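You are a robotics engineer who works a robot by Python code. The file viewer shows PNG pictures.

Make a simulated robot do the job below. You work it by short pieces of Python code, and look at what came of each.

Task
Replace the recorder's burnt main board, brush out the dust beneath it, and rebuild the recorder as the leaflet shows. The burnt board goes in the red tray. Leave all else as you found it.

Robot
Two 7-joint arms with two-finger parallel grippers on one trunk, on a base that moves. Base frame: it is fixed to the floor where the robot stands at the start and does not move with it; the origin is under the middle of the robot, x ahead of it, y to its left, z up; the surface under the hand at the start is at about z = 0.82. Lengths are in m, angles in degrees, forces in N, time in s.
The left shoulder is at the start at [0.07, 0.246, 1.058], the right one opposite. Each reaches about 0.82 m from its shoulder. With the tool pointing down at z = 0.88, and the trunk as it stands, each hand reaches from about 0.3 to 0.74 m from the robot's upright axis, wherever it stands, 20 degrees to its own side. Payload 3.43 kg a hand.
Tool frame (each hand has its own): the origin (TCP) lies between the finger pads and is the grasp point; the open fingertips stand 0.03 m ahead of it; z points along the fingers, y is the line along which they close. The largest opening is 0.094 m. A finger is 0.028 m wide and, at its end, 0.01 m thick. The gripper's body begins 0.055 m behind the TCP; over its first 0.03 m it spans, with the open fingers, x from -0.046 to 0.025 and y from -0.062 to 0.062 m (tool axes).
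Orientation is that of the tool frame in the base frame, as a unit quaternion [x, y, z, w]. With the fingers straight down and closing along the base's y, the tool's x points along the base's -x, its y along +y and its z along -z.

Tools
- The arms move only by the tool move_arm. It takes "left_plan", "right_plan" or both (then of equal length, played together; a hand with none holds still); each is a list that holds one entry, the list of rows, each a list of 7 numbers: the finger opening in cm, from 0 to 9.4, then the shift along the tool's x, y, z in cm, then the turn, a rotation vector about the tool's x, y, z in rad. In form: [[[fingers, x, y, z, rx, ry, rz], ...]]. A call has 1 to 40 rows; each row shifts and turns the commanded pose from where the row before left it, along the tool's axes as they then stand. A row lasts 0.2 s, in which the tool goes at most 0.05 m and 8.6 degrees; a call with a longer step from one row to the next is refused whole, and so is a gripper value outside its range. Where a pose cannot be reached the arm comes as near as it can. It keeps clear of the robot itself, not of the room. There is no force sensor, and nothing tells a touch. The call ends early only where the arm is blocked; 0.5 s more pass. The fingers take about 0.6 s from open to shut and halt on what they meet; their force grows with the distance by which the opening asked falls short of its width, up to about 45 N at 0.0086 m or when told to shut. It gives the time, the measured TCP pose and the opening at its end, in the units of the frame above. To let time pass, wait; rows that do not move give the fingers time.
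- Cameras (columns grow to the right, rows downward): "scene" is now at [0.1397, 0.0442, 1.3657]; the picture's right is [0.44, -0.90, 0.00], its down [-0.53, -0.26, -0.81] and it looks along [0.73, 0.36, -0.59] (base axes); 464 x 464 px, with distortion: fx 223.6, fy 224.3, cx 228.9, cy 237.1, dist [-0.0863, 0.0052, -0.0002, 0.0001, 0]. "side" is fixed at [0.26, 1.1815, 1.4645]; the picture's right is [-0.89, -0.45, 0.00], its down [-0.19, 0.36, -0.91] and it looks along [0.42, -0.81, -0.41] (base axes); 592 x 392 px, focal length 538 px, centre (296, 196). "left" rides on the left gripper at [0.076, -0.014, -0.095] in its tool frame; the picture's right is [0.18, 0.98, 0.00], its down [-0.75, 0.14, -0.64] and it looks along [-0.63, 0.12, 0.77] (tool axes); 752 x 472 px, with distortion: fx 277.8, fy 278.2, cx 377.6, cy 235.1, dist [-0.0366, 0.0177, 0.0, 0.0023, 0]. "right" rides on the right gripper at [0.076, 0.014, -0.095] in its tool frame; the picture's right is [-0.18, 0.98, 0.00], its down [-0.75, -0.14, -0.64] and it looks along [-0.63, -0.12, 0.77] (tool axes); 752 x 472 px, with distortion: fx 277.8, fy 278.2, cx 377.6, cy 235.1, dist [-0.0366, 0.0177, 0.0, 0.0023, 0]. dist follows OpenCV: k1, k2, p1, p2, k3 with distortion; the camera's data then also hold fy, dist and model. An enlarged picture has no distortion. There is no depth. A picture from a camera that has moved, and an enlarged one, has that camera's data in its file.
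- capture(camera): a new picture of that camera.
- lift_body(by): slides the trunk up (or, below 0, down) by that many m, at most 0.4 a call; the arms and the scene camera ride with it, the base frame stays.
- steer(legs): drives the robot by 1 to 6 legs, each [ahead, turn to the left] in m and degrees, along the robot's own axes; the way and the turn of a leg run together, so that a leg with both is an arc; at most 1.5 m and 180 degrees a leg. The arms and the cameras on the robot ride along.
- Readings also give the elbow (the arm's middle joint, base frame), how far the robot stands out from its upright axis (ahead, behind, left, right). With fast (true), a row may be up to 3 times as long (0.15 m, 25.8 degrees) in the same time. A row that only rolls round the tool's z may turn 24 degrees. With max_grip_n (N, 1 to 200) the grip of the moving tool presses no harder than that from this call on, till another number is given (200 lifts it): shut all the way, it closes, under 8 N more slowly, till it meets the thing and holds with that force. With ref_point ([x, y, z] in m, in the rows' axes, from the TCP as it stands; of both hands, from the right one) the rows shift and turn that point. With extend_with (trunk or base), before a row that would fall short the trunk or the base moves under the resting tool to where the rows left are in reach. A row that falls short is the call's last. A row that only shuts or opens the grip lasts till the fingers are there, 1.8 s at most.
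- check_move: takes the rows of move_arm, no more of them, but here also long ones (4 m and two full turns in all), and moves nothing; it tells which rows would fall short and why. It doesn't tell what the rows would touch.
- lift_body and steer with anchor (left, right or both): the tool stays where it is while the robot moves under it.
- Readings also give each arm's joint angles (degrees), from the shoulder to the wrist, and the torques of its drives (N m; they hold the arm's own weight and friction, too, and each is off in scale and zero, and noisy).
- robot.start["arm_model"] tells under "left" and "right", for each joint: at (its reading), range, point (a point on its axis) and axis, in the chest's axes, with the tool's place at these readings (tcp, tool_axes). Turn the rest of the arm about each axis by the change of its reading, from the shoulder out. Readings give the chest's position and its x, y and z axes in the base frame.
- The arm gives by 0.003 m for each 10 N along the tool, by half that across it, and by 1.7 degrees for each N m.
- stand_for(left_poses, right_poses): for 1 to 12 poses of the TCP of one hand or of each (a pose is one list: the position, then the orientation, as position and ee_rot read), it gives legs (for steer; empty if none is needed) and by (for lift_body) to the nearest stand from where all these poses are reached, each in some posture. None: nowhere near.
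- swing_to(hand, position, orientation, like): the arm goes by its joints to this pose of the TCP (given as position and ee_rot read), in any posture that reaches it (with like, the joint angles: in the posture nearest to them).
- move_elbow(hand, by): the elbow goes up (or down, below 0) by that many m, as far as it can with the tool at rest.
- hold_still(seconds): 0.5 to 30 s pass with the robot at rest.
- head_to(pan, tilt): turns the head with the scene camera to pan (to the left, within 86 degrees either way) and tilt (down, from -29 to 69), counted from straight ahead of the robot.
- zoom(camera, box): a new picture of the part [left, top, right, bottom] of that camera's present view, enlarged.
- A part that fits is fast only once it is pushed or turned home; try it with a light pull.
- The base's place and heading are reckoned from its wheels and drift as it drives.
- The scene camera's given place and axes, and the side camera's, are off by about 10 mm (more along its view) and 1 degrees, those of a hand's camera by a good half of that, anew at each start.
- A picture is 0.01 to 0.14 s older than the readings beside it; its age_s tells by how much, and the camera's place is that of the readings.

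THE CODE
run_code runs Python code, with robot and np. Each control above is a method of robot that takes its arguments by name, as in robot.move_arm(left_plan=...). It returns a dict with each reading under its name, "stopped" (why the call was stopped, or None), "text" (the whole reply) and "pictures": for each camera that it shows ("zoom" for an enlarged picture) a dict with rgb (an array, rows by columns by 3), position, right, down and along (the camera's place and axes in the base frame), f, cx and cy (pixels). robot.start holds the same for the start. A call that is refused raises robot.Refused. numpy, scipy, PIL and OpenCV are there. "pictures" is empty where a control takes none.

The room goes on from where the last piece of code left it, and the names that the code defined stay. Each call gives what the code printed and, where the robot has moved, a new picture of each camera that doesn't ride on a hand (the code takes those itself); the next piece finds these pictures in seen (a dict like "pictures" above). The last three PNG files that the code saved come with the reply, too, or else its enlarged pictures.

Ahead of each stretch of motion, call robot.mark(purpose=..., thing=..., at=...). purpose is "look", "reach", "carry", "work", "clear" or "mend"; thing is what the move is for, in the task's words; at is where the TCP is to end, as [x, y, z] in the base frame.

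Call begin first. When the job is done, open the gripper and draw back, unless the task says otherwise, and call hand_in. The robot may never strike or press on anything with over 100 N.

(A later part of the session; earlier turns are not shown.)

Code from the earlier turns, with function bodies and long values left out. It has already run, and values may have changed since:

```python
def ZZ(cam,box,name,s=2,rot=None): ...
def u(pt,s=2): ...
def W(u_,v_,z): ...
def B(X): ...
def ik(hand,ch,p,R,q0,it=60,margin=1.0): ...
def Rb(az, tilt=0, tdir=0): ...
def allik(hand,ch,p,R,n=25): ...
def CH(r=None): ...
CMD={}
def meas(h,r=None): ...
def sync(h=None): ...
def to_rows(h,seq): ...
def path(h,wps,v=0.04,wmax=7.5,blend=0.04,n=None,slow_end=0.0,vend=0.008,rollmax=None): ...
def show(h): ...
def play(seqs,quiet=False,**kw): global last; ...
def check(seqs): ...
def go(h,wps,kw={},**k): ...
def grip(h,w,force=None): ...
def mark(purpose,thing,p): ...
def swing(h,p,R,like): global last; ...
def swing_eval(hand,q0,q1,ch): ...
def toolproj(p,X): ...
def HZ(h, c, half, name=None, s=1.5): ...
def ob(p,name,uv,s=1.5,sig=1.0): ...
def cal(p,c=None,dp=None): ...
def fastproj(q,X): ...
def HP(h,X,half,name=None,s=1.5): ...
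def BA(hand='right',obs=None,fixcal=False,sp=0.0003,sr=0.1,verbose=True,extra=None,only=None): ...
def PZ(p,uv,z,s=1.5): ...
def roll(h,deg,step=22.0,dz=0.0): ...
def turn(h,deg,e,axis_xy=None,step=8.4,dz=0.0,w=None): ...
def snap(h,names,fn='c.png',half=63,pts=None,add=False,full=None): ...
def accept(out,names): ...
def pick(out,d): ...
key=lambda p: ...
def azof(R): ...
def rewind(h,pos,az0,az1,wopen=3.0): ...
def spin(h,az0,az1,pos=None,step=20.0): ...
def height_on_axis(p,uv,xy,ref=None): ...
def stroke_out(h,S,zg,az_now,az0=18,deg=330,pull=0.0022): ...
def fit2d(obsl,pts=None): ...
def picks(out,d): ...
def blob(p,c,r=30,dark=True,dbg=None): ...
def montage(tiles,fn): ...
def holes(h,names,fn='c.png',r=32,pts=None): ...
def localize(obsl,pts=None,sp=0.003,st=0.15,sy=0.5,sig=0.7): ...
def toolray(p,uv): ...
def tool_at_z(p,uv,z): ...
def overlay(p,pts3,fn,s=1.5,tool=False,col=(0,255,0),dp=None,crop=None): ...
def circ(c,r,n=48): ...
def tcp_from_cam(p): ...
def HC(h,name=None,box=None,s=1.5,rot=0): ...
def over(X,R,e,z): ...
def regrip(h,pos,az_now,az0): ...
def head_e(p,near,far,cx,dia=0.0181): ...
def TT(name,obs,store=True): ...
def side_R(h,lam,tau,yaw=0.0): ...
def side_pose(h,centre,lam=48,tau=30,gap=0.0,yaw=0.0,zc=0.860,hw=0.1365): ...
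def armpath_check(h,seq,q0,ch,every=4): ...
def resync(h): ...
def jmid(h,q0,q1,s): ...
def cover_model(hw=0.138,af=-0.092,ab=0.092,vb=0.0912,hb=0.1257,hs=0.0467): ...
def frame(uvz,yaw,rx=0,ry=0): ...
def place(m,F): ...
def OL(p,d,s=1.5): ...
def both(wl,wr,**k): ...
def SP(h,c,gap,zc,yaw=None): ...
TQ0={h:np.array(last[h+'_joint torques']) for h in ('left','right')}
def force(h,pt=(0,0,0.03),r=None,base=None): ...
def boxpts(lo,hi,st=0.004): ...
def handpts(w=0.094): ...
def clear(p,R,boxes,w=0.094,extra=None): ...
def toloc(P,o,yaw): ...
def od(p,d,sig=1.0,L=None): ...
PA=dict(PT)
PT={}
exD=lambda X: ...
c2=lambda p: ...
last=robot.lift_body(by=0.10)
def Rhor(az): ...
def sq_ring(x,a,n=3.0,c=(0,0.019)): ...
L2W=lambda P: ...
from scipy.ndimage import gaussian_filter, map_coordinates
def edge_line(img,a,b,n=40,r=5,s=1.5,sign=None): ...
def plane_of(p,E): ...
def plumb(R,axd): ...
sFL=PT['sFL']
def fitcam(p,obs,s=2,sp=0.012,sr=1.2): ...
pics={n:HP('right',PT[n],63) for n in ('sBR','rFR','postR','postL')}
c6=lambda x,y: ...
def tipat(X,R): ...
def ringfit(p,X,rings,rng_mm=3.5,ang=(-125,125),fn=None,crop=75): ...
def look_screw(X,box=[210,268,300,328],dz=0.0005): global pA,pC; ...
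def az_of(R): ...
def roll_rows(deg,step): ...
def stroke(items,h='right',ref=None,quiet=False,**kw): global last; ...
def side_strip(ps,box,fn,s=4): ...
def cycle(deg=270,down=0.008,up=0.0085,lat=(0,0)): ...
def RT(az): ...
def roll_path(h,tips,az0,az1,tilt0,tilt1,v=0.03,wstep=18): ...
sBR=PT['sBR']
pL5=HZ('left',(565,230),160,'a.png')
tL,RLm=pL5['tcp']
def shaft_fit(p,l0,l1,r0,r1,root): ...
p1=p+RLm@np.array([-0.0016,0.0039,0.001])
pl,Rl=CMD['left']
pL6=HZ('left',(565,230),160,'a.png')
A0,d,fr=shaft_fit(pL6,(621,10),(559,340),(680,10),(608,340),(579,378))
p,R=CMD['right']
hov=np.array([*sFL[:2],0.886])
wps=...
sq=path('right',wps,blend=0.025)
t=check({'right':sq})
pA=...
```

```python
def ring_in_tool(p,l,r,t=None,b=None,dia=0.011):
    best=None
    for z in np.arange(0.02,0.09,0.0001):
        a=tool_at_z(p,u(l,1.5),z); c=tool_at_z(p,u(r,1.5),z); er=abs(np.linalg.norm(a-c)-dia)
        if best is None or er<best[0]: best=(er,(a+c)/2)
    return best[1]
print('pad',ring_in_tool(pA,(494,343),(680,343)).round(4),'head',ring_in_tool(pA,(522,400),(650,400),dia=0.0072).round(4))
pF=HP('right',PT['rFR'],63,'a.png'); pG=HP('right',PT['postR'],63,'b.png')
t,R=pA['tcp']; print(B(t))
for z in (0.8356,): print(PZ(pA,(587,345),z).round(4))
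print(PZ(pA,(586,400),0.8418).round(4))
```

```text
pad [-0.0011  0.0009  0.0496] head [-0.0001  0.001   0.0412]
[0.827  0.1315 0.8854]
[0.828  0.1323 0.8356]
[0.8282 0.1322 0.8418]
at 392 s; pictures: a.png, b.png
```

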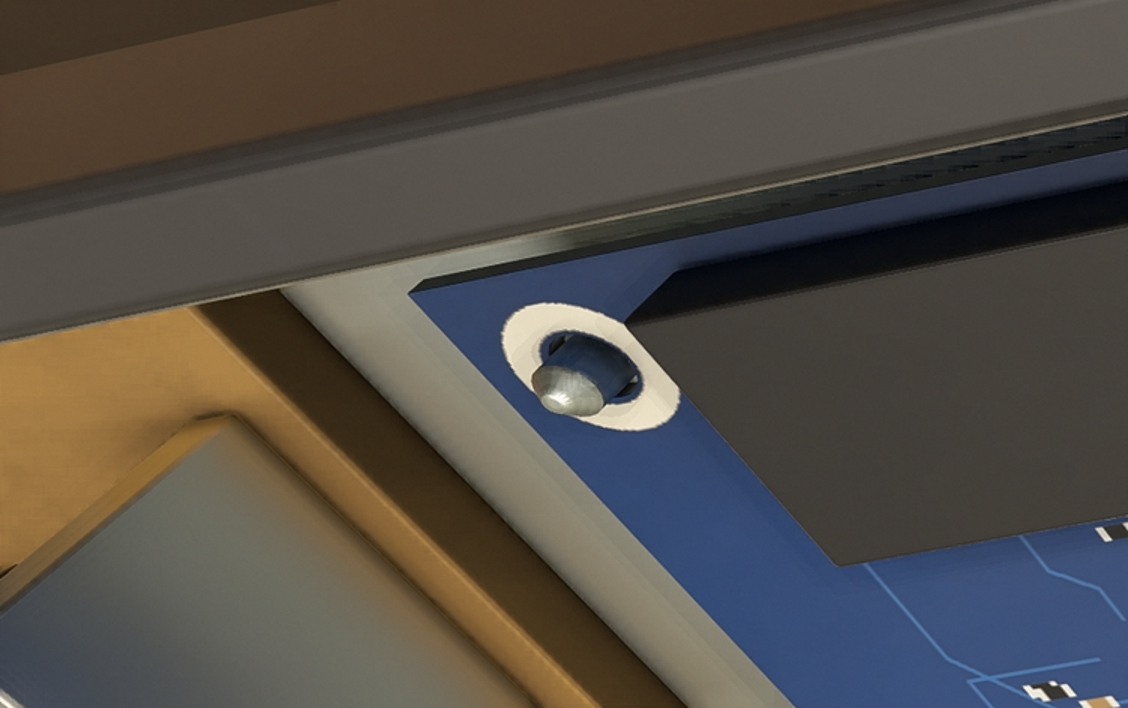

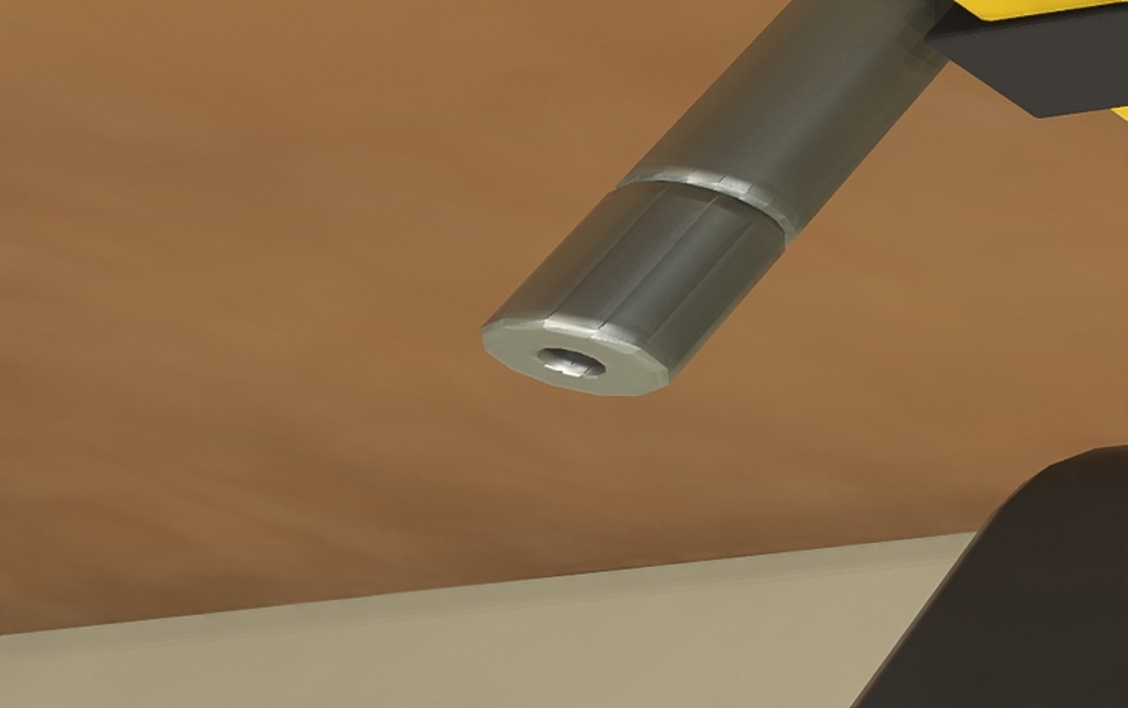

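```python
p,R=CMD['right']; g=p+R@np.array([-0.0008,0.0009,0.0181])
mark('reach','front left board screw',g)
sq=path('right',[(g,R,1.5)],v=0.012,slow_end=0.004,vend=0.003)
play({'right':sq})
pA=HP('right',sFL,63,'a.png')
play({'right':[(g,R,0.0)]},max_grip_n=20)
pB=HP('right',sFL,63,'b.png')
```

```text
right at [0.8266 0.1319 0.865 ] err mm [-1.4 -0.2 -2.9] deg [0.06 0.34 0.09] w 0.0149 q [150.9, 42.1, -58.9, 98.9, 22.0, -38.1, -2.1] elb [0.63 0.17 1.32] tq [6.72, -12.61, -0.33, -4.35, -0.18, 0.21, 0.13] cz 1.1583
right at [0.827  0.132  0.8651] err mm [-1.  -0.1 -2.8] deg [0.06 0.34 0.09] w 0.0079 q [150.8, 42.1, -58.9, 98.8, 22.0, -38.2, -2.0] elb [0.63 0.17 1.32] tq [6.35, -12.3, -0.34, -5.02, -0.19, 0.01, 0.2] cz 1.1583
at 394 s; pictures: scene, side, a.png, b.png
```

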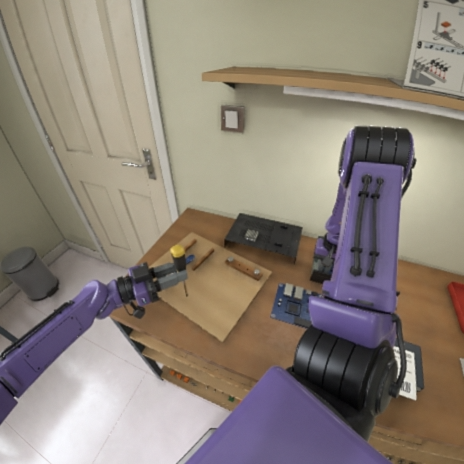

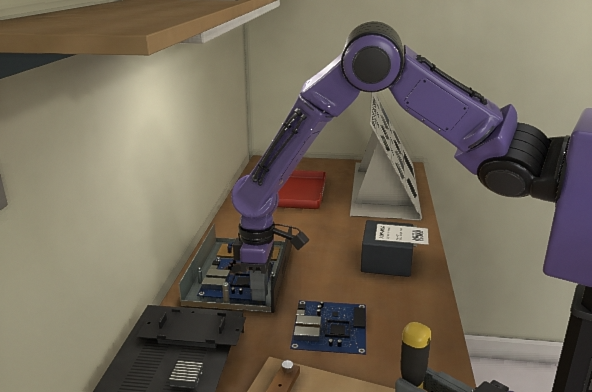

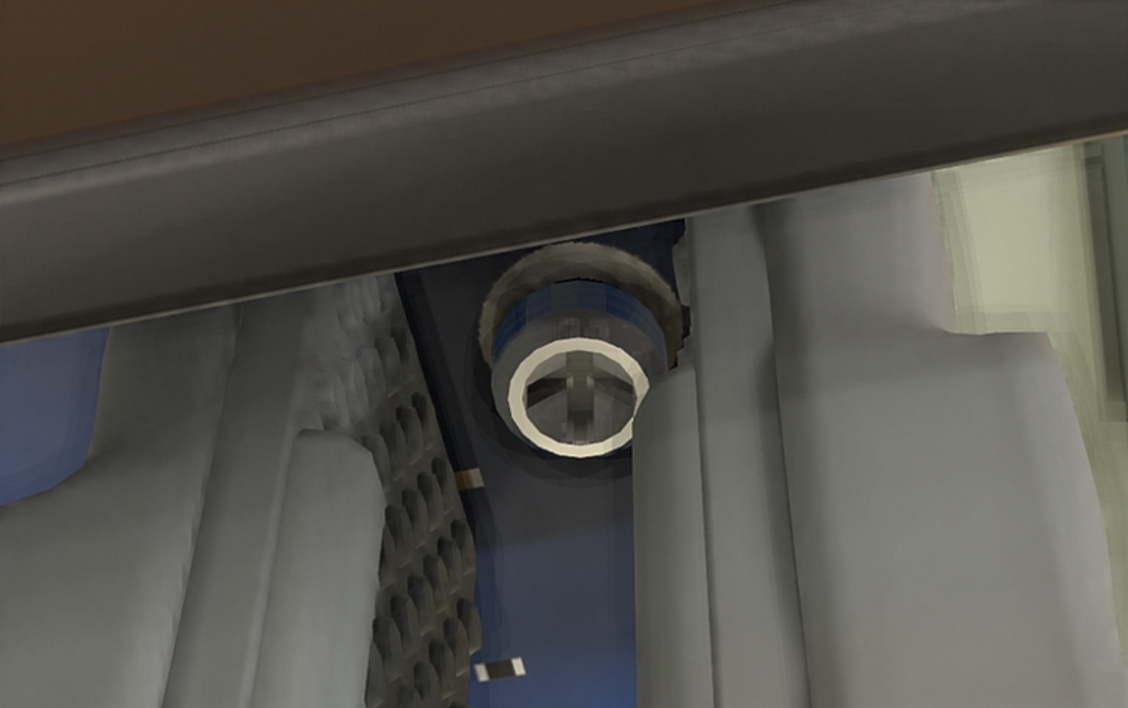

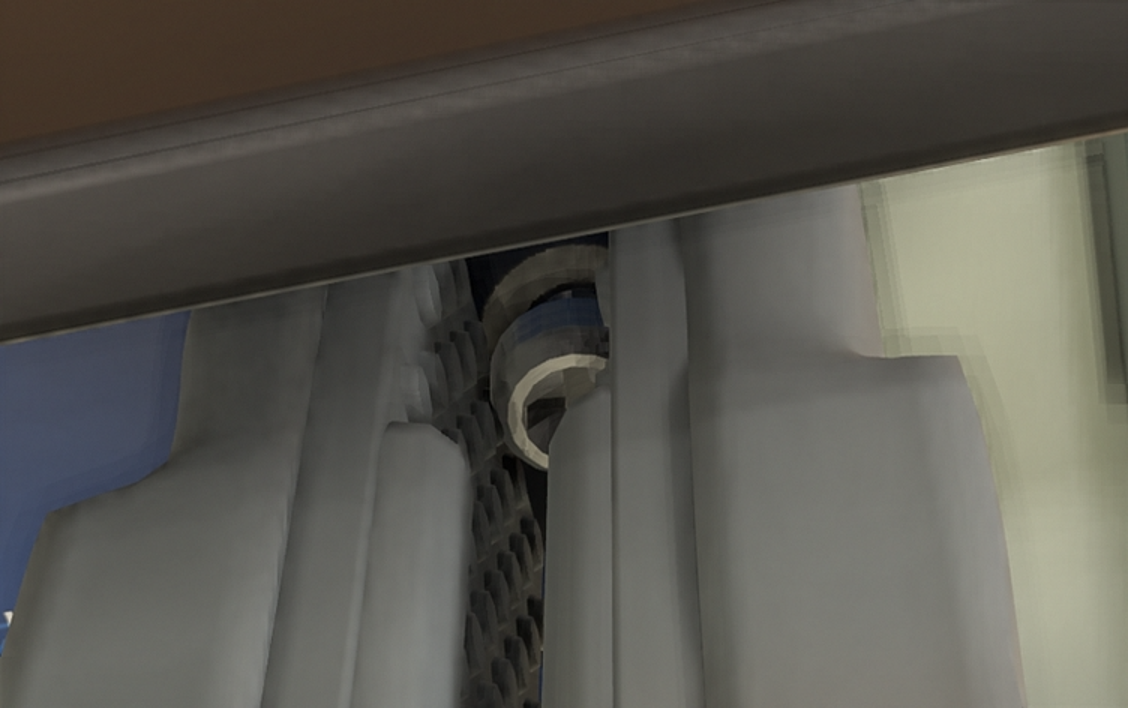

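```python
print('pad',ring_in_tool(pA,(477,335),(684,335)).round(4),'head',ring_in_tool(pA,(508,398),(651,398),dia=0.0072).round(4))
p,R=CMD['right']
mark('carry','front left board screw',over(PA['H2'],Rb(180),np.zeros(3),0.895))
go('right',[(p+np.array([0,0,0.02]),R,0)],v=0.008)
pB=HP('right',CMD['right'][0]+R@np.array([0,0,0.03]),63,'a.png'); pC=ZZ('side',[210,268,300,328],'b.png',s=2)
```

```text
pad [-0.001   0.0003  0.0307] head [0.0002 0.0005 0.0229]
right at [0.8251 0.133  0.885 ] err mm [-2.9  0.9 -2.9] deg [0.06 0.34 0.09] w 0.0078 q [152.8, 39.3, -60.5, 100.1, 22.6, -40.4, -1.3] elb [0.62 0.17 1.34] tq [6.32, -12.44, -0.37, -4.79, -0.16, 0.04, 0.25] cz 1.1583
at 395 s; pictures: scene, side, a.png, b.png
```

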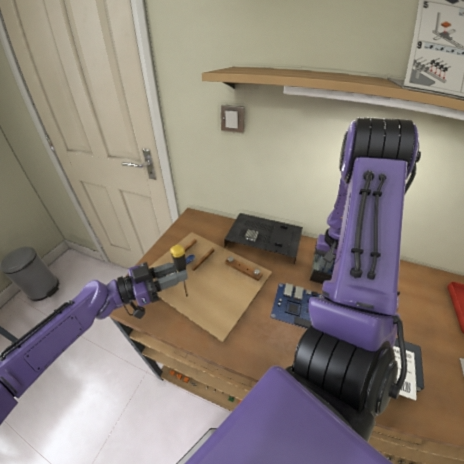

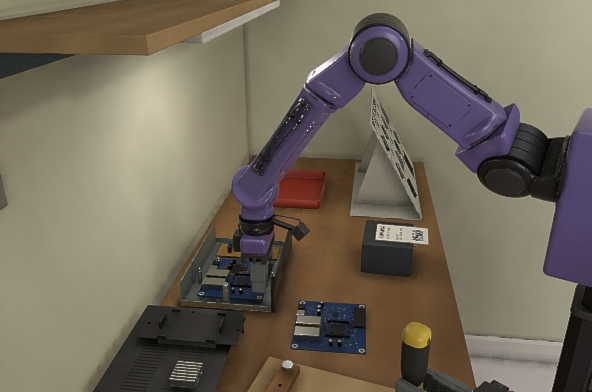

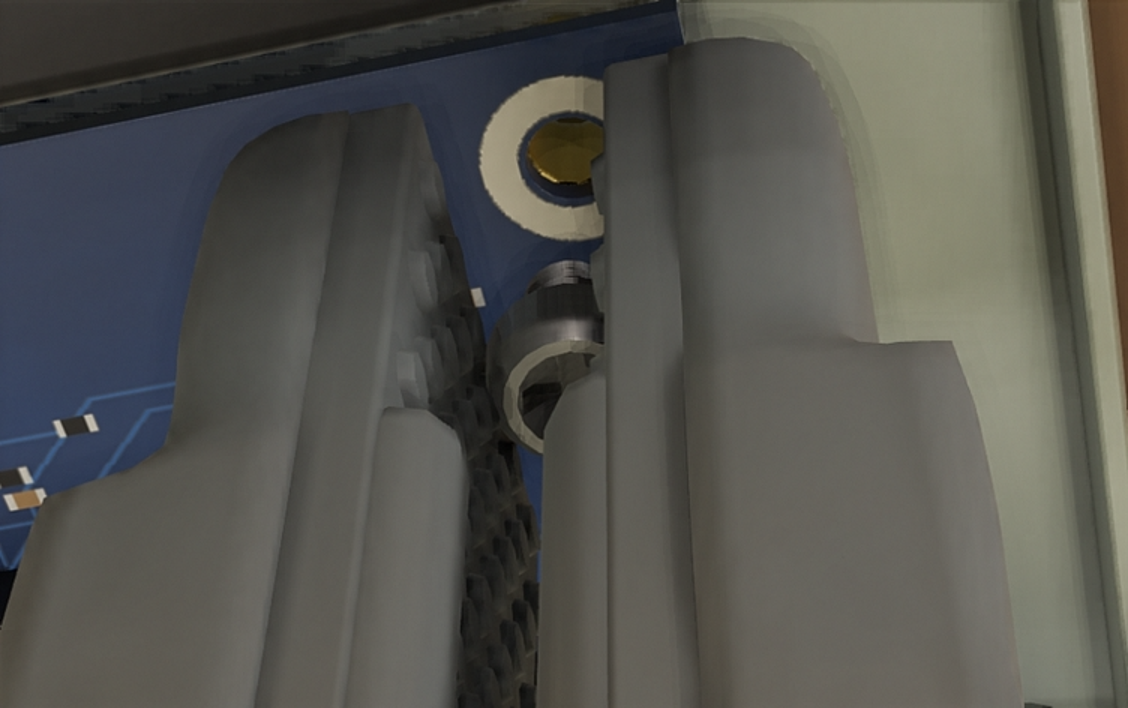

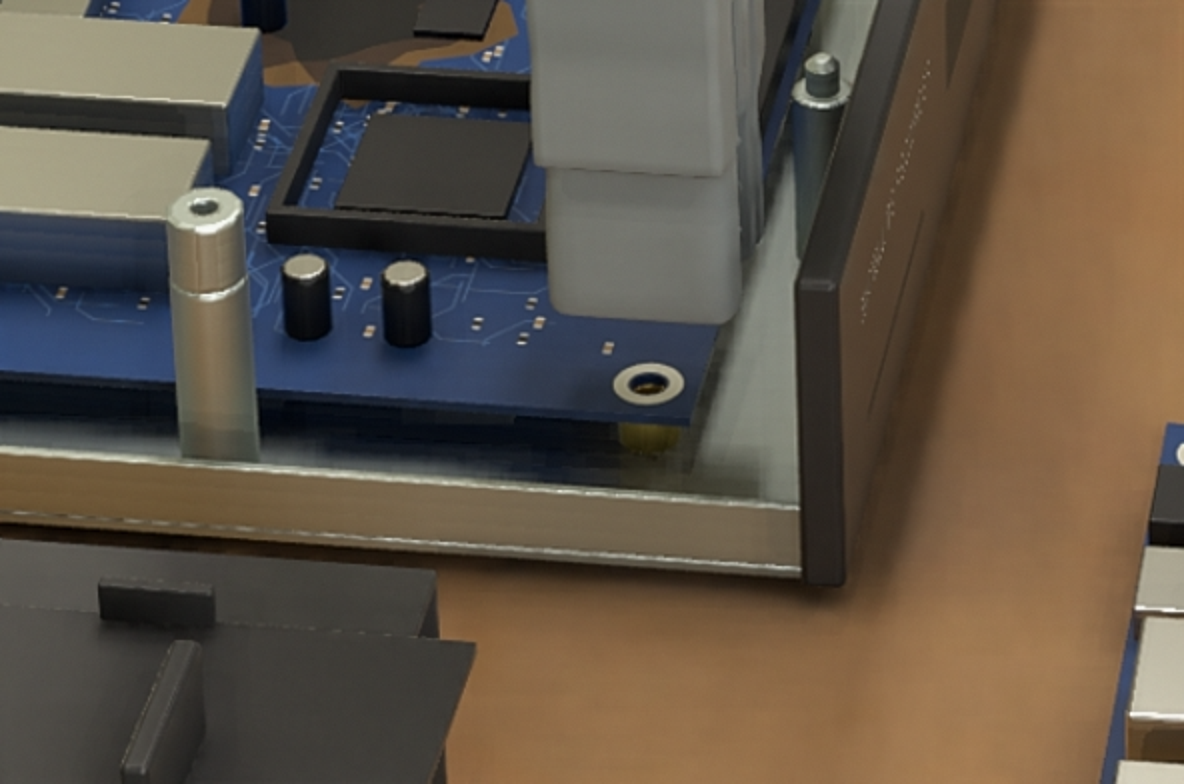

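```python
print('head top',tool_at_z(pB,u((574,400),1.5),0.024).round(4))
for z in (0.032,0.034,0.036,0.038): print(z,tool_at_z(pB,u((570,260),1.5),z).round(4))
resync('right'); p,R=CMD['right']
hov=np.array([*PA['H2'][:2],0.889])
wps=[(np.array([p[0],p[1],0.935]),Rb(180),0),(np.array([*PA['H2'][:2],0.925]),Rb(180),0),(hov,Rb(180),0)]
sq=path('right',wps,blend=0.025,v=0.035)
print([B(a).round(3).tolist() for a,_,_ in sq])
play({'right':sq})
pA=HP('right',PA['H2'],63,'a.png'); pB=HC('right','b.png')
```

```text
head top [-0.001  0.     0.024]
0.032 [0.0024 0.0005 0.032 ]
0.034 [0.0012 0.0002 0.034 ]
0.036 [ 0.0001 -0.      0.036 ]
0.038 [-0.0011 -0.0003  0.038 ]
[[0.826, 0.133, 0.893], [0.826, 0.133, 0.912], [0.823, 0.142, 0.931], [0.814, 0.171, 0.933], [0.803, 0.202, 0.932], [0.793, 0.234, 0.931], [0.783, 0.266, 0.93], [0.773, 0.298, 0.928], [0.762, 0.33, 0.927], [0.752, 0.361, 0.926], [0.746, 0.379, 0.914], [0.746, 0.38, 0.897], [0.746, 0.38, 0.889]]
right at [0.7483 0.3801 0.8894] err mm [2.4 0.2 0.4] deg [0.13 0.09 0.09] w 0.0078 q [136.7, 13.7, -31.0, 104.1, 31.9, -39.4, 25.9] elb [0.55 0.31 1.34] tq [12.06, -4.24, -0.53, -5.14, -0.13, 0.2, 0.1] cz 1.1583
at 398 s; pictures: scene, side, a.png, b.png
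```

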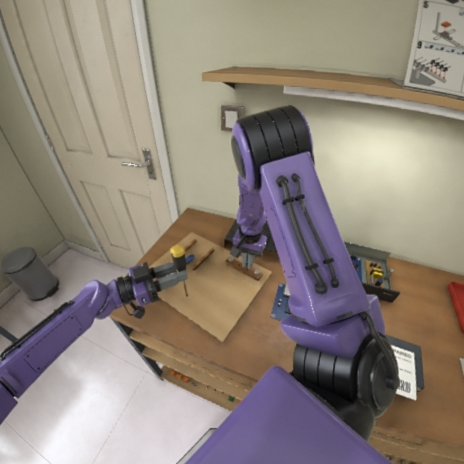

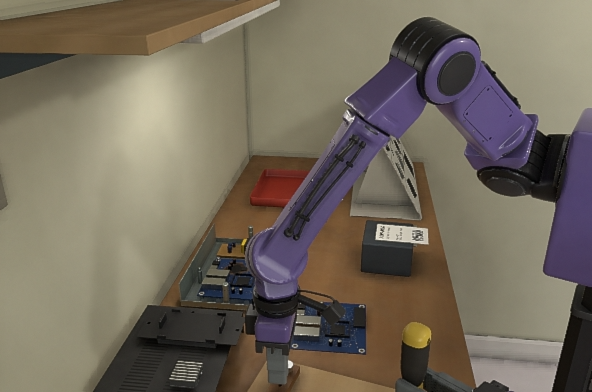

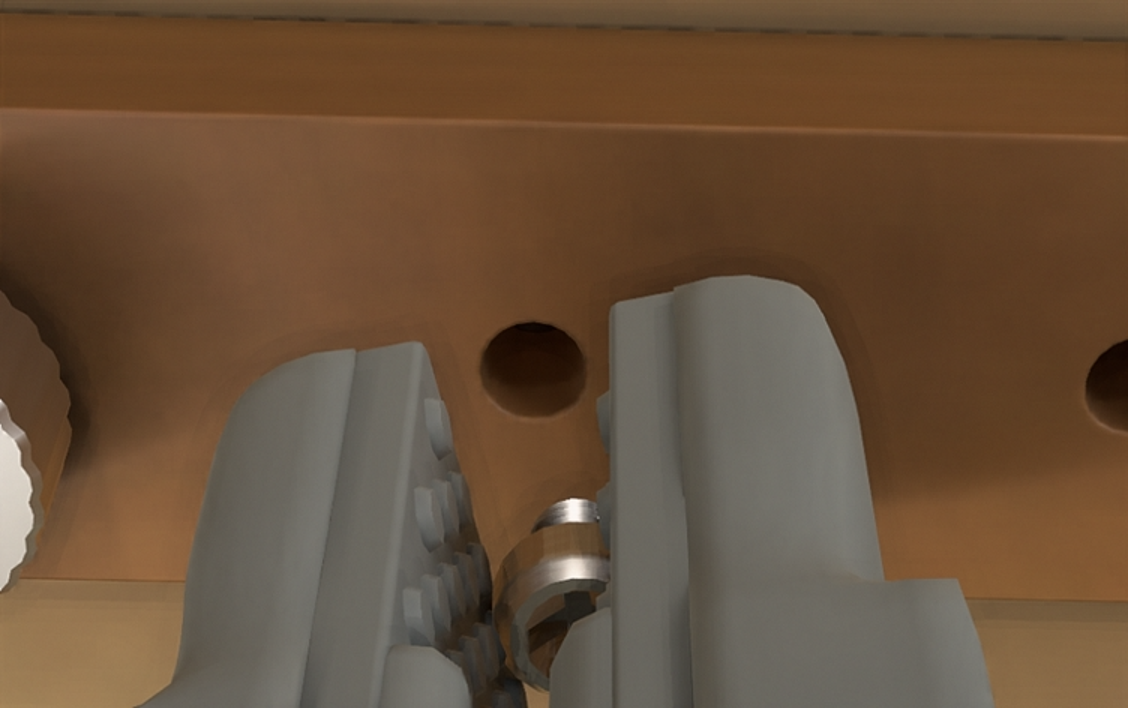

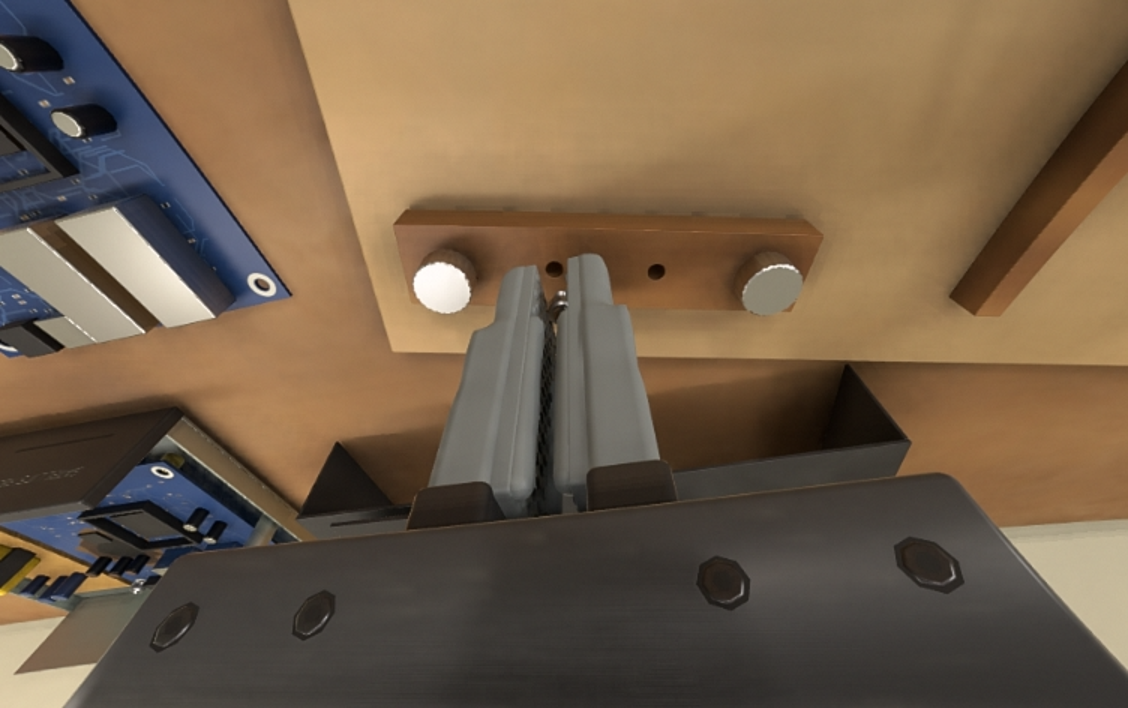

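```python
ob=holes('right',['H2','H3'],fn='c.png',r=45,pts=PA); print([(n,np.round(k,1)) for p,n,k in ob])
def pair_in_tool(o1,o2,dist,zs=np.arange(0.02,0.12,0.00005)):
    best=None
    for z in zs:
        a=tool_at_z(o1[0],o1[2],z); b=tool_at_z(o2[0],o2[2],z); er=abs(np.linalg.norm(a-b)-dist)
        if best is None or er<best[0]: best=(er,a,b)
    return best[1],best[2]
print(np.linalg.norm(PA['H2']-PA['H3']),np.linalg.norm(PA['H1']-PA['H4'])/3)
a,b=pair_in_tool((pA,'H2',u((533,369),1.5)),ob[1],0.035); print(a.round(4),b.round(4))
t,R=pA['tcp']; print(B(t+R@a).round(4),B(t+R@b).round(4),B(t).round(4))
pC=ZZ('side',[235,340,325,392],'b.png',s=2)
```

```text
[('H2', array([358.4, 245.1])), ('H3', array([355.5, 245.2]))]
0.034919246349766425 0.03497394555065848
[ 0.0026 -0.0021  0.0468] [-0.0052  0.032   0.0468]
[0.7457 0.378  0.844 ] [0.7536 0.4121 0.844 ] [0.7483 0.38   0.8908]
at 398 s; pictures: c.png, b.png
```

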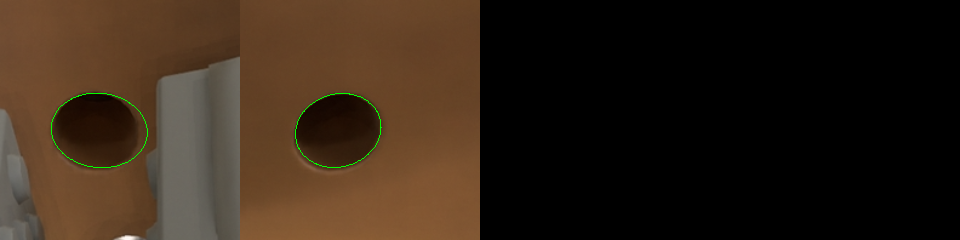

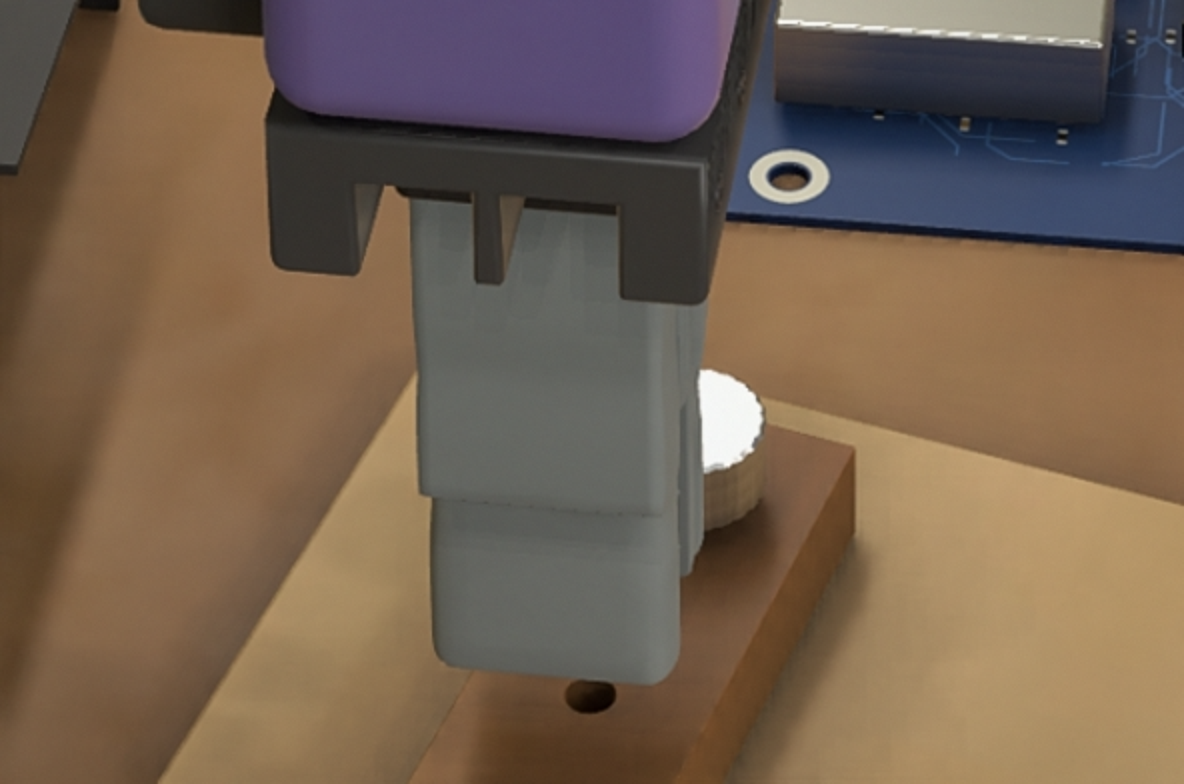

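```python
PT['H2']=t+R@a-np.array([0,0,0.0006]); PT['H3']=t+R@b-np.array([0,0,0.0006])
p,R=CMD['right']; g=p+R@np.array([0.0033,-0.0021,0.0105])
play({'right':path('right',[(p+R@np.array([0.0033,-0.0021,0.005]),R,0),(g,R,0)],v=0.005,blend=0.003)})
pA=HP('right',PT['H2'],63,'a.png')
```

```text
right at [0.7447 0.3779 0.8797] err mm [2.  0.2 1.2] deg [0.25 0.07 0.09] w 0.0078 q [135.9, 14.3, -30.4, 104.8, 31.8, -37.3, 24.9] elb [0.55 0.31 1.34] tq [11.83, -4.24, -0.06, -4.38, -0.18, 0.23, 0.16] cz 1.1583
at 399 s; pictures: scene, side, a.png
```

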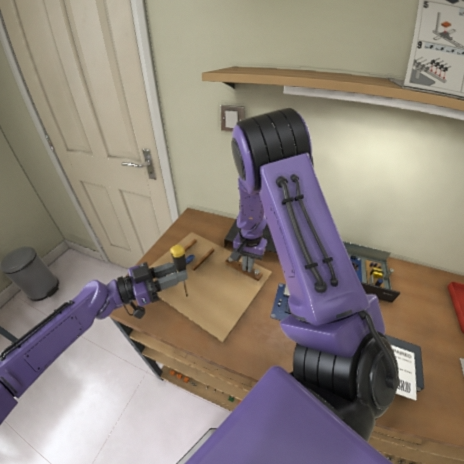

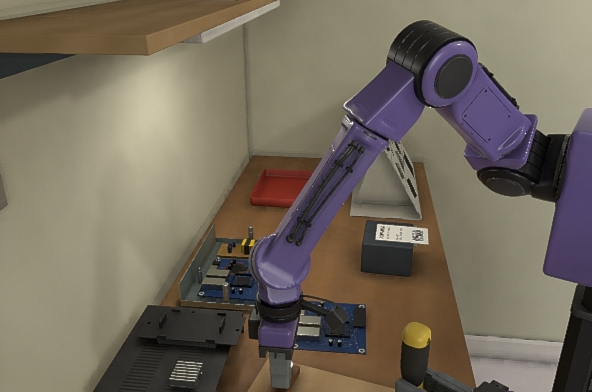

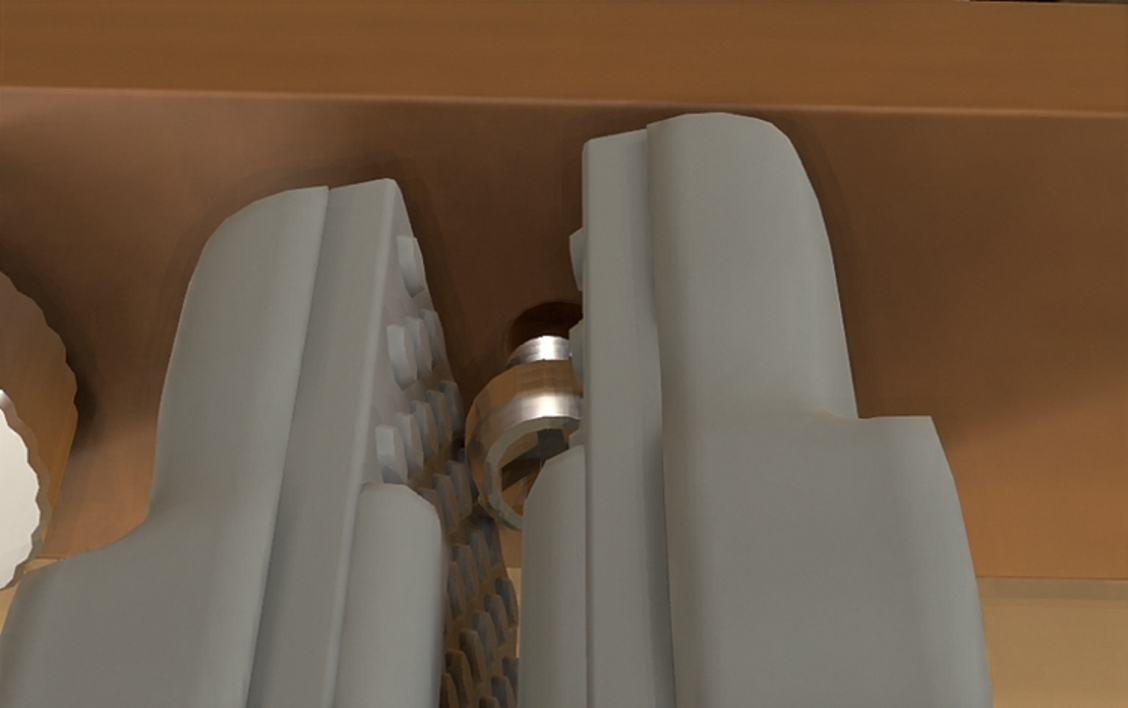

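```python
TQ0['right']=np.array(last['right_joint torques'])
p,R=CMD['right']; g=p+R@np.array([0,0.0006,0.0056])
play({'right':[(p+R@np.array([0,0.0006,0.001]),R,0),(p+R@np.array([0,0.0006,0.003]),R,0),(p+R@np.array([0,0.0006,0.0048]),R,0),(g,R,0)]})
print(force('right')); pA=HP('right',PT['H2'],63,'a.png')
```

```text
right at [0.7447 0.3779 0.874 ] err mm [ 2.  -0.4  1.1] deg [0.25 0.07 0.09] w 0.0078 q [134.9, 14.8, -29.9, 104.4, 31.7, -36.7, 24.7] elb [0.55 0.32 1.33] tq [12.83, -4.21, -0.84, -4.24, -0.25, 0.25, 0.07] cz 1.1583
[ 0.3 -0.9  2. ]
at 400 s; pictures: scene, side, a.png
```

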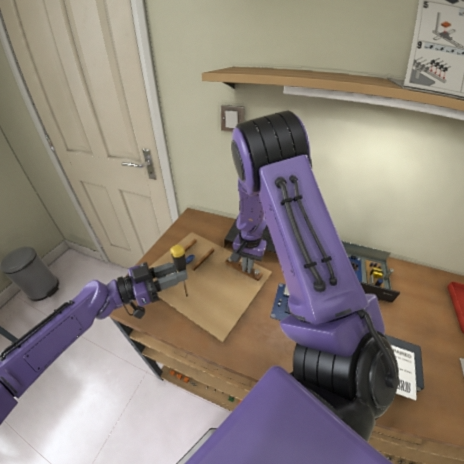

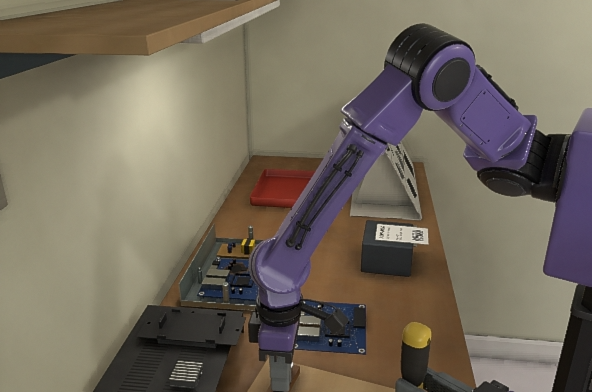

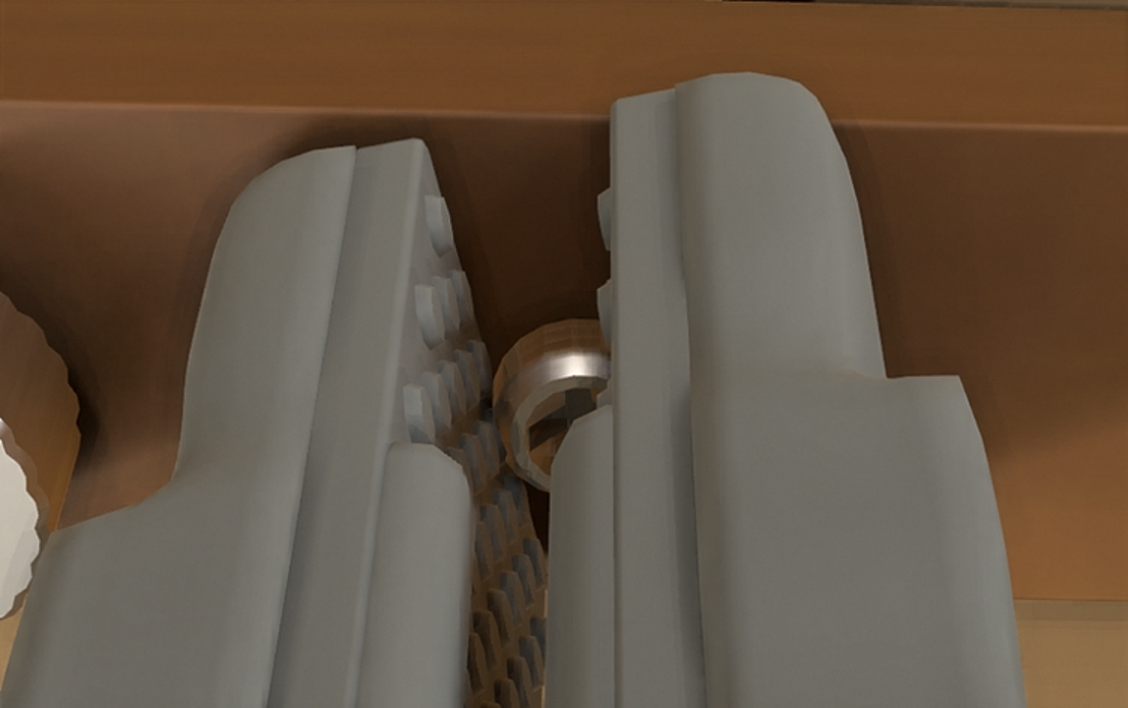

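```python
p,R=CMD['right']
mark('clear','front left board screw',p+np.array([0,0,0.05]))
grip('right',1.6)
pA=HP('right',PT['H2'],63,'a.png')
# black connector beside the back right screw, from the earlier picture
overlay(pics['sBR'],[[PT['sBR']]],'b.png')
```

```text
right at [0.7436 0.3784 0.8743] err mm [0.9 0.1 1.4] deg [0.13 0.09 0.09] w 0.0156 q [135.0, 14.7, -30.0, 104.3, 31.7, -36.8, 24.8] elb [0.55 0.31 1.34] tq [11.95, -4.53, -0.83, -4.3, -0.22, 0.17, 0.15] cz 1.1583
at 401 s; pictures: scene, side, a.png, b.png
```

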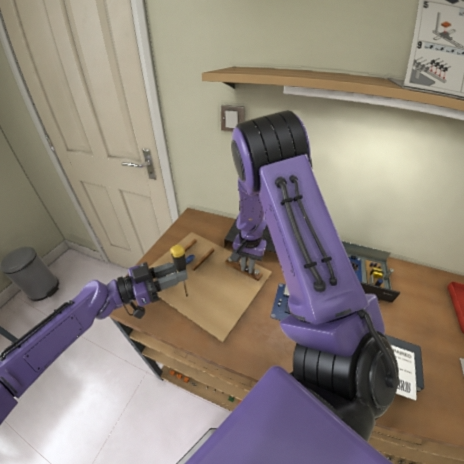

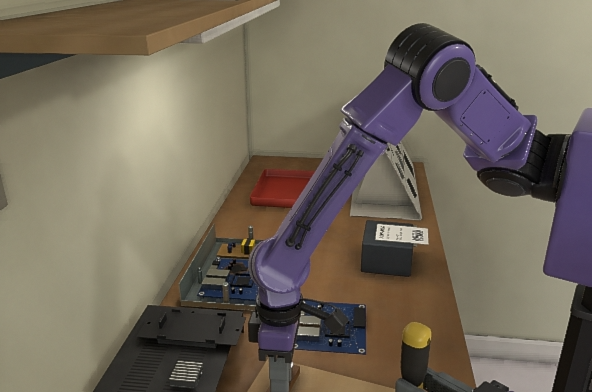

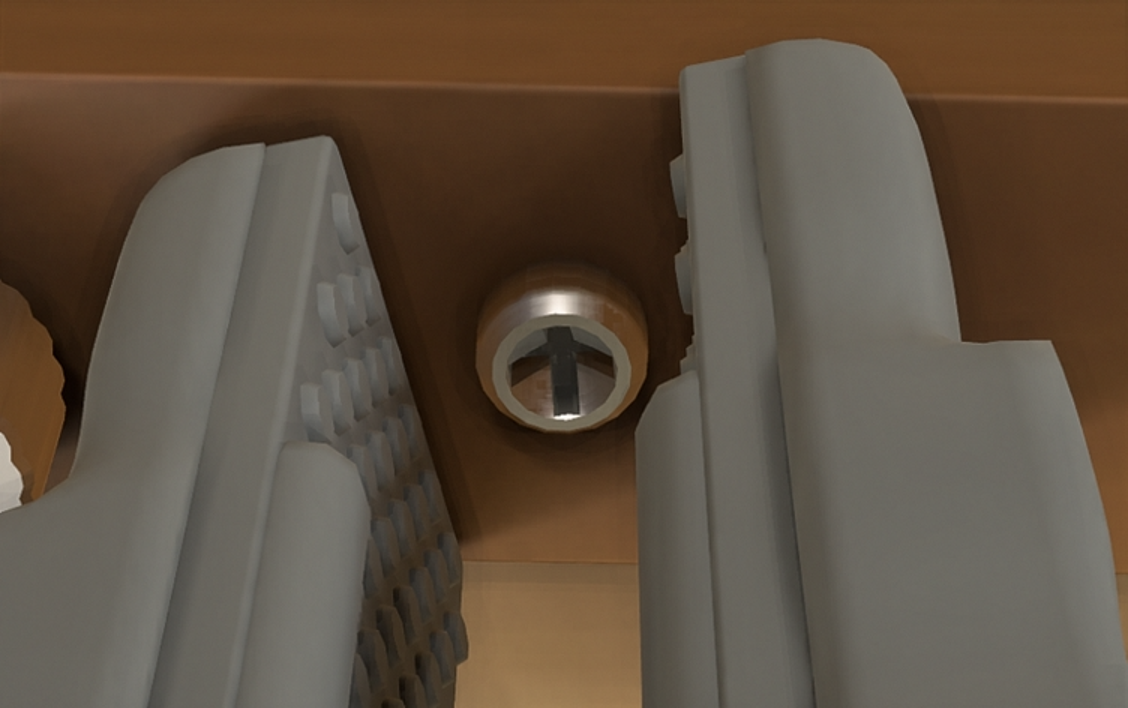

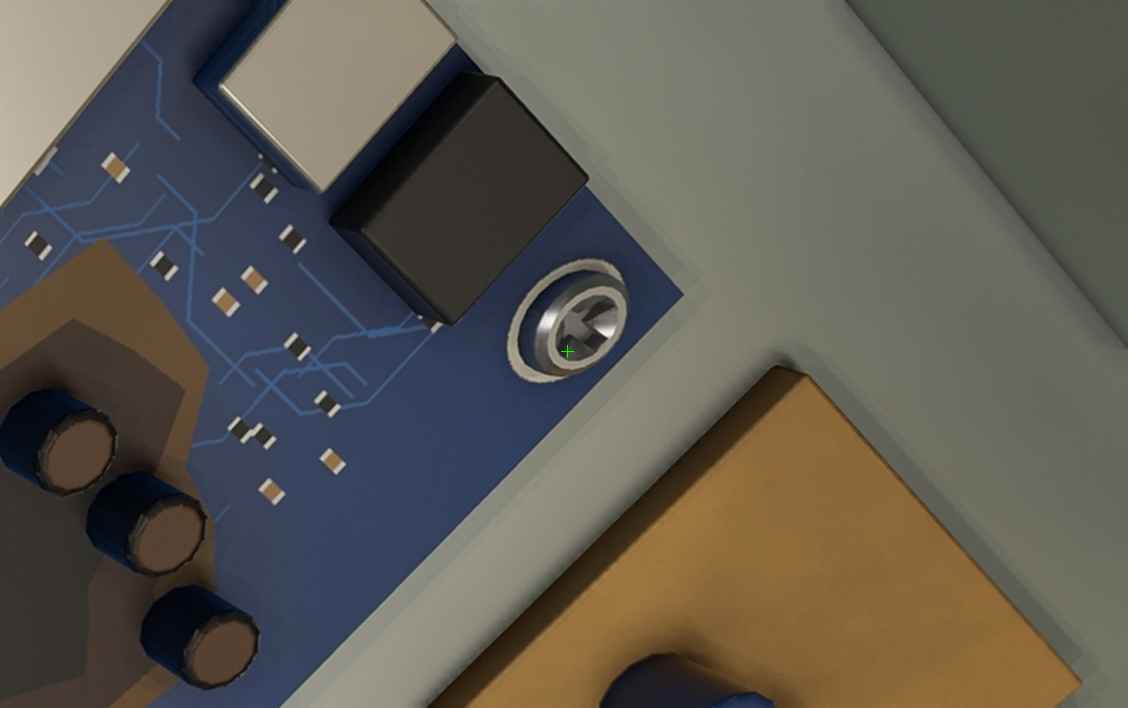

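```python
hA=ring_in_tool(pA,(492,374),(633,374),dia=0.0072); print('head',hA.round(4), tool_at_z(pA,u((562,374),1.5),0.0265).round(4))
S1_POSE=pA['tcp']; pS1=pA
P=pics['sBR']
ring=PZ(P,(568,321),0.8356)[0]; print('ring',ring.round(4))
b0=PZ(P,(330,222),0.8356)[0]; print('box bottom FL',(b0-ring).round(4))
for z in (0.841,0.842,0.843,0.844): print(z,(PZ(P,[(362,230),(452,324),(587,180),(497,78)],z)-ring).round(4).tolist())
print('psu corner',(PZ(P,[(780,365)],0.8235)-ring).round(4),(PZ(P,[(806,376)],0.829)-ring).round(4))
print('caps',(PZ(P,[(222,652),(167,535),(80,452)],0.8456)-ring).round(4))
```

```text
head [0.0006 0.0001 0.0255] [ 0.     -0.0001  0.0265]
ring 0.9502
box bottom FL -0.0082
0.841 [[-0.0079, -0.924, -0.1092], [-0.0078, -0.9385, -0.1092], [0.0067, -0.9384, -0.1092], [0.0067, -0.9238, -0.1092]]
0.842 [[-0.0081, -0.9235, -0.1082], [-0.008, -0.938, -0.1082], [0.0065, -0.9379, -0.1082], [0.0064, -0.9232, -0.1082]]
0.843 [[-0.0083, -0.923, -0.1072], [-0.0081, -0.9374, -0.1072], [0.0062, -0.9373, -0.1072], [0.0062, -0.9227, -0.1072]]
0.844 [[-0.0085, -0.9224, -0.1062], [-0.0083, -0.9368, -0.1062], [0.006, -0.9367, -0.1062], [0.0059, -0.9222, -0.1062]]
psu corner [ 0.0129 -0.9812 -0.1267] [ 0.0125 -0.9808 -0.1212]
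caps [[-0.0402 -0.943  -0.1046]
 [-0.0362 -0.9286 -0.1046]
 [-0.0362 -0.9148 -0.1046]]
at 401 s; pictures: none, as the robot has not moved
```

```python
ring=PZ(P,(568,321),0.8356); print('ring',ring.round(4))
print((PZ(P,[(362,230),(452,324),(587,180),(497,78)],0.8425)-ring).round(4).tolist(), (PZ(P,(330,222),0.8356)-ring).round(4))
print('psu corner',(PZ(P,(806,376),0.829)-ring).round(4),'caps',(PZ(P,[(222,652),(167,535),(80,452)],0.8456)-ring).round(4))
su,sv=0.9489,-0.0007
boxes={'conn':((su-0.0082,sv+0.0115,0.835),(su+0.0065,sv+0.027,0.8425)),'back':((0.979,-0.11,0.82),(0.984,0.17,0.879)),'wall':((1.028,-1,0.8),(1.2,1,1.4)),
 'caps':((su-0.044,sv+0.002,0.835),(su-0.032,sv+0.04,0.846)),'psu':((0.82,-0.095,0.82),(0.965,-0.03,0.833)),'tr':((0.875,-0.07,0.83),(0.908,-0.038,0.857)),'pcap':((0.915,-0.08,0.83),(0.94,-0.04,0.848)),'postR':((0.886,-0.103,0.82),(0.899,-0.09,0.877)),'bpB':((0.962,0.072,0.82),(0.973,0.084,0.861))}
for az in (90,110,135,225,250,270):
    for ex in (0,0.004,-0.004):
        R=Rb(az); p=W(su,sv,0.8665)-R@np.array([ex,0,0]); c=clear(p,R,boxes,w=0.016)
        print(az,ex,{k:v for k,v in c.items() if v<0.012})
```

```text
ring [ 0.9502 -0.001   0.8356]
[[-0.0082, 0.028, 0.0069], [-0.008, 0.0135, 0.0069], [0.0063, 0.0136, 0.0069], [0.0063, 0.0282, 0.0069]] [-0.0082  0.0277  0.    ]
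psu corner [ 0.0125 -0.0296 -0.0066] caps [[-0.0402  0.0082  0.01  ]
 [-0.0362  0.0226  0.01  ]
 [-0.0362  0.0364  0.01  ]]
90 0 {'conn': 0.0, 'back': 0.0041}
90 0.004 {'conn': 0.0015, 'back': 0.0041, 'psu': 0.0118}
90 -0.004 {'conn': 0.0, 'back': 0.0041}
110 0 {'conn': 0.0, 'back': 0.0007, 'caps': 0.0098, 'psu': 0.0104}
110 0.004 {'conn': 0.0, 'back': 0.0, 'wall': 0.0109, 'caps': 0.0112, 'psu': 0.007}
110 -0.004 {'conn': 0.0, 'back': 0.0021, 'caps': 0.0085}
135 0 {'conn': 0.0, 'back': 0.0015, 'caps': 0.0104, 'psu': 0.0072}
135 0.004 {'conn': 0.0, 'back': 0.0, 'psu': 0.0049}
135 -0.004 {'conn': 0.0, 'back': 0.0043, 'caps': 0.0066, 'psu': 0.0098}
225 0 {'conn': 0.0, 'back': 0.0015, 'caps': 0.009, 'psu': 0.0072}
225 0.004 {'conn': 0.0, 'back': 0.0, 'caps': 0.0118, 'psu': 0.0098}
225 -0.004 {'conn': 0.0, 'back': 0.0043, 'caps': 0.0064, 'psu': 0.0049}
250 0 {'conn': 0.0, 'back': 0.0007, 'psu': 0.0104}
250 0.004 {'conn': 0.0, 'back': 0.0, 'wall': 0.0109}
250 -0.004 {'conn': 0.0, 'back': 0.0021, 'psu': 0.007}
270 0 {'conn': 0.0, 'back': 0.0041}
270 0.004 {'conn': 0.0, 'back': 0.0041}
270 -0.004 {'conn': 0.0015, 'back': 0.0041, 'psu': 0.0118}
at 401 s; pictures: none, as the robot has not moved
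```

```python
resync('right'); p,R=CMD['right']; R9=Rb(90)
EX=np.array([0.004,0,0]); g=W(su,sv,0.8665)-R9@EX; hov=g.copy(); hov[2]=0.888
wps=[(p+np.array([0,0,0.055]),Rb(178),1.6),(W(0.79,0.22,0.95),Rb(145),1.6),(hov+np.array([0,0,0.052]),Rb(92),1.6),(hov,R9,1.6)]
sq=path('right',wps,blend=0.03,v=0.038,slow_end=0.01,vend=0.012)
t=check({'right':sq}); print(len(sq),t[:200]); print([B(a).round(3).tolist() for a,_,_ in sq])
if 'every row' in t:
    mark('reach','back right board screw',g)
    play({'right':sq})
    pA=HP('right',sBR,63,'a.png'); pB=HC('right','b.png'); pC=ZZ('side',[170,225,260,285],'c.png',s=2)
```

```text
18 every row is in reach
[[0.744, 0.378, 0.882], [0.744, 0.378, 0.902], [0.746, 0.371, 0.925], [0.755, 0.341, 0.934], [0.765, 0.306, 0.939], [0.775, 0.271, 0.943], [0.786, 0.236, 0.948], [0.802, 0.204, 0.949], [0.823, 0.173, 0.948], [0.844, 0.143, 0.947], [0.866, 0.113, 0.945], [0.887, 0.083, 0.944], [0.908, 0.053, 0.943], [0.93, 0.023, 0.941], [0.946, -0.0, 0.932], [0.949, -0.005, 0.911], [0.949, -0.005, 0.896], [0.949, -0.005, 0.888]]
right at [ 0.9492 -0.0057  0.8875] err mm [ 0.3 -1.  -0.5] deg [-0.28 -0.2  -0.1 ] w 0.0156 q [133.4, 63.8, -65.0, 51.5, 46.7, -71.2, 83.3] elb [0.67 0.12 1.22] tq [3.78, -13.4, -1.75, -6.2, -0.21, 0.24, 0.06] cz 1.1573
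at 405 s; pictures: scene, side, a.png, b.png, c.png
```

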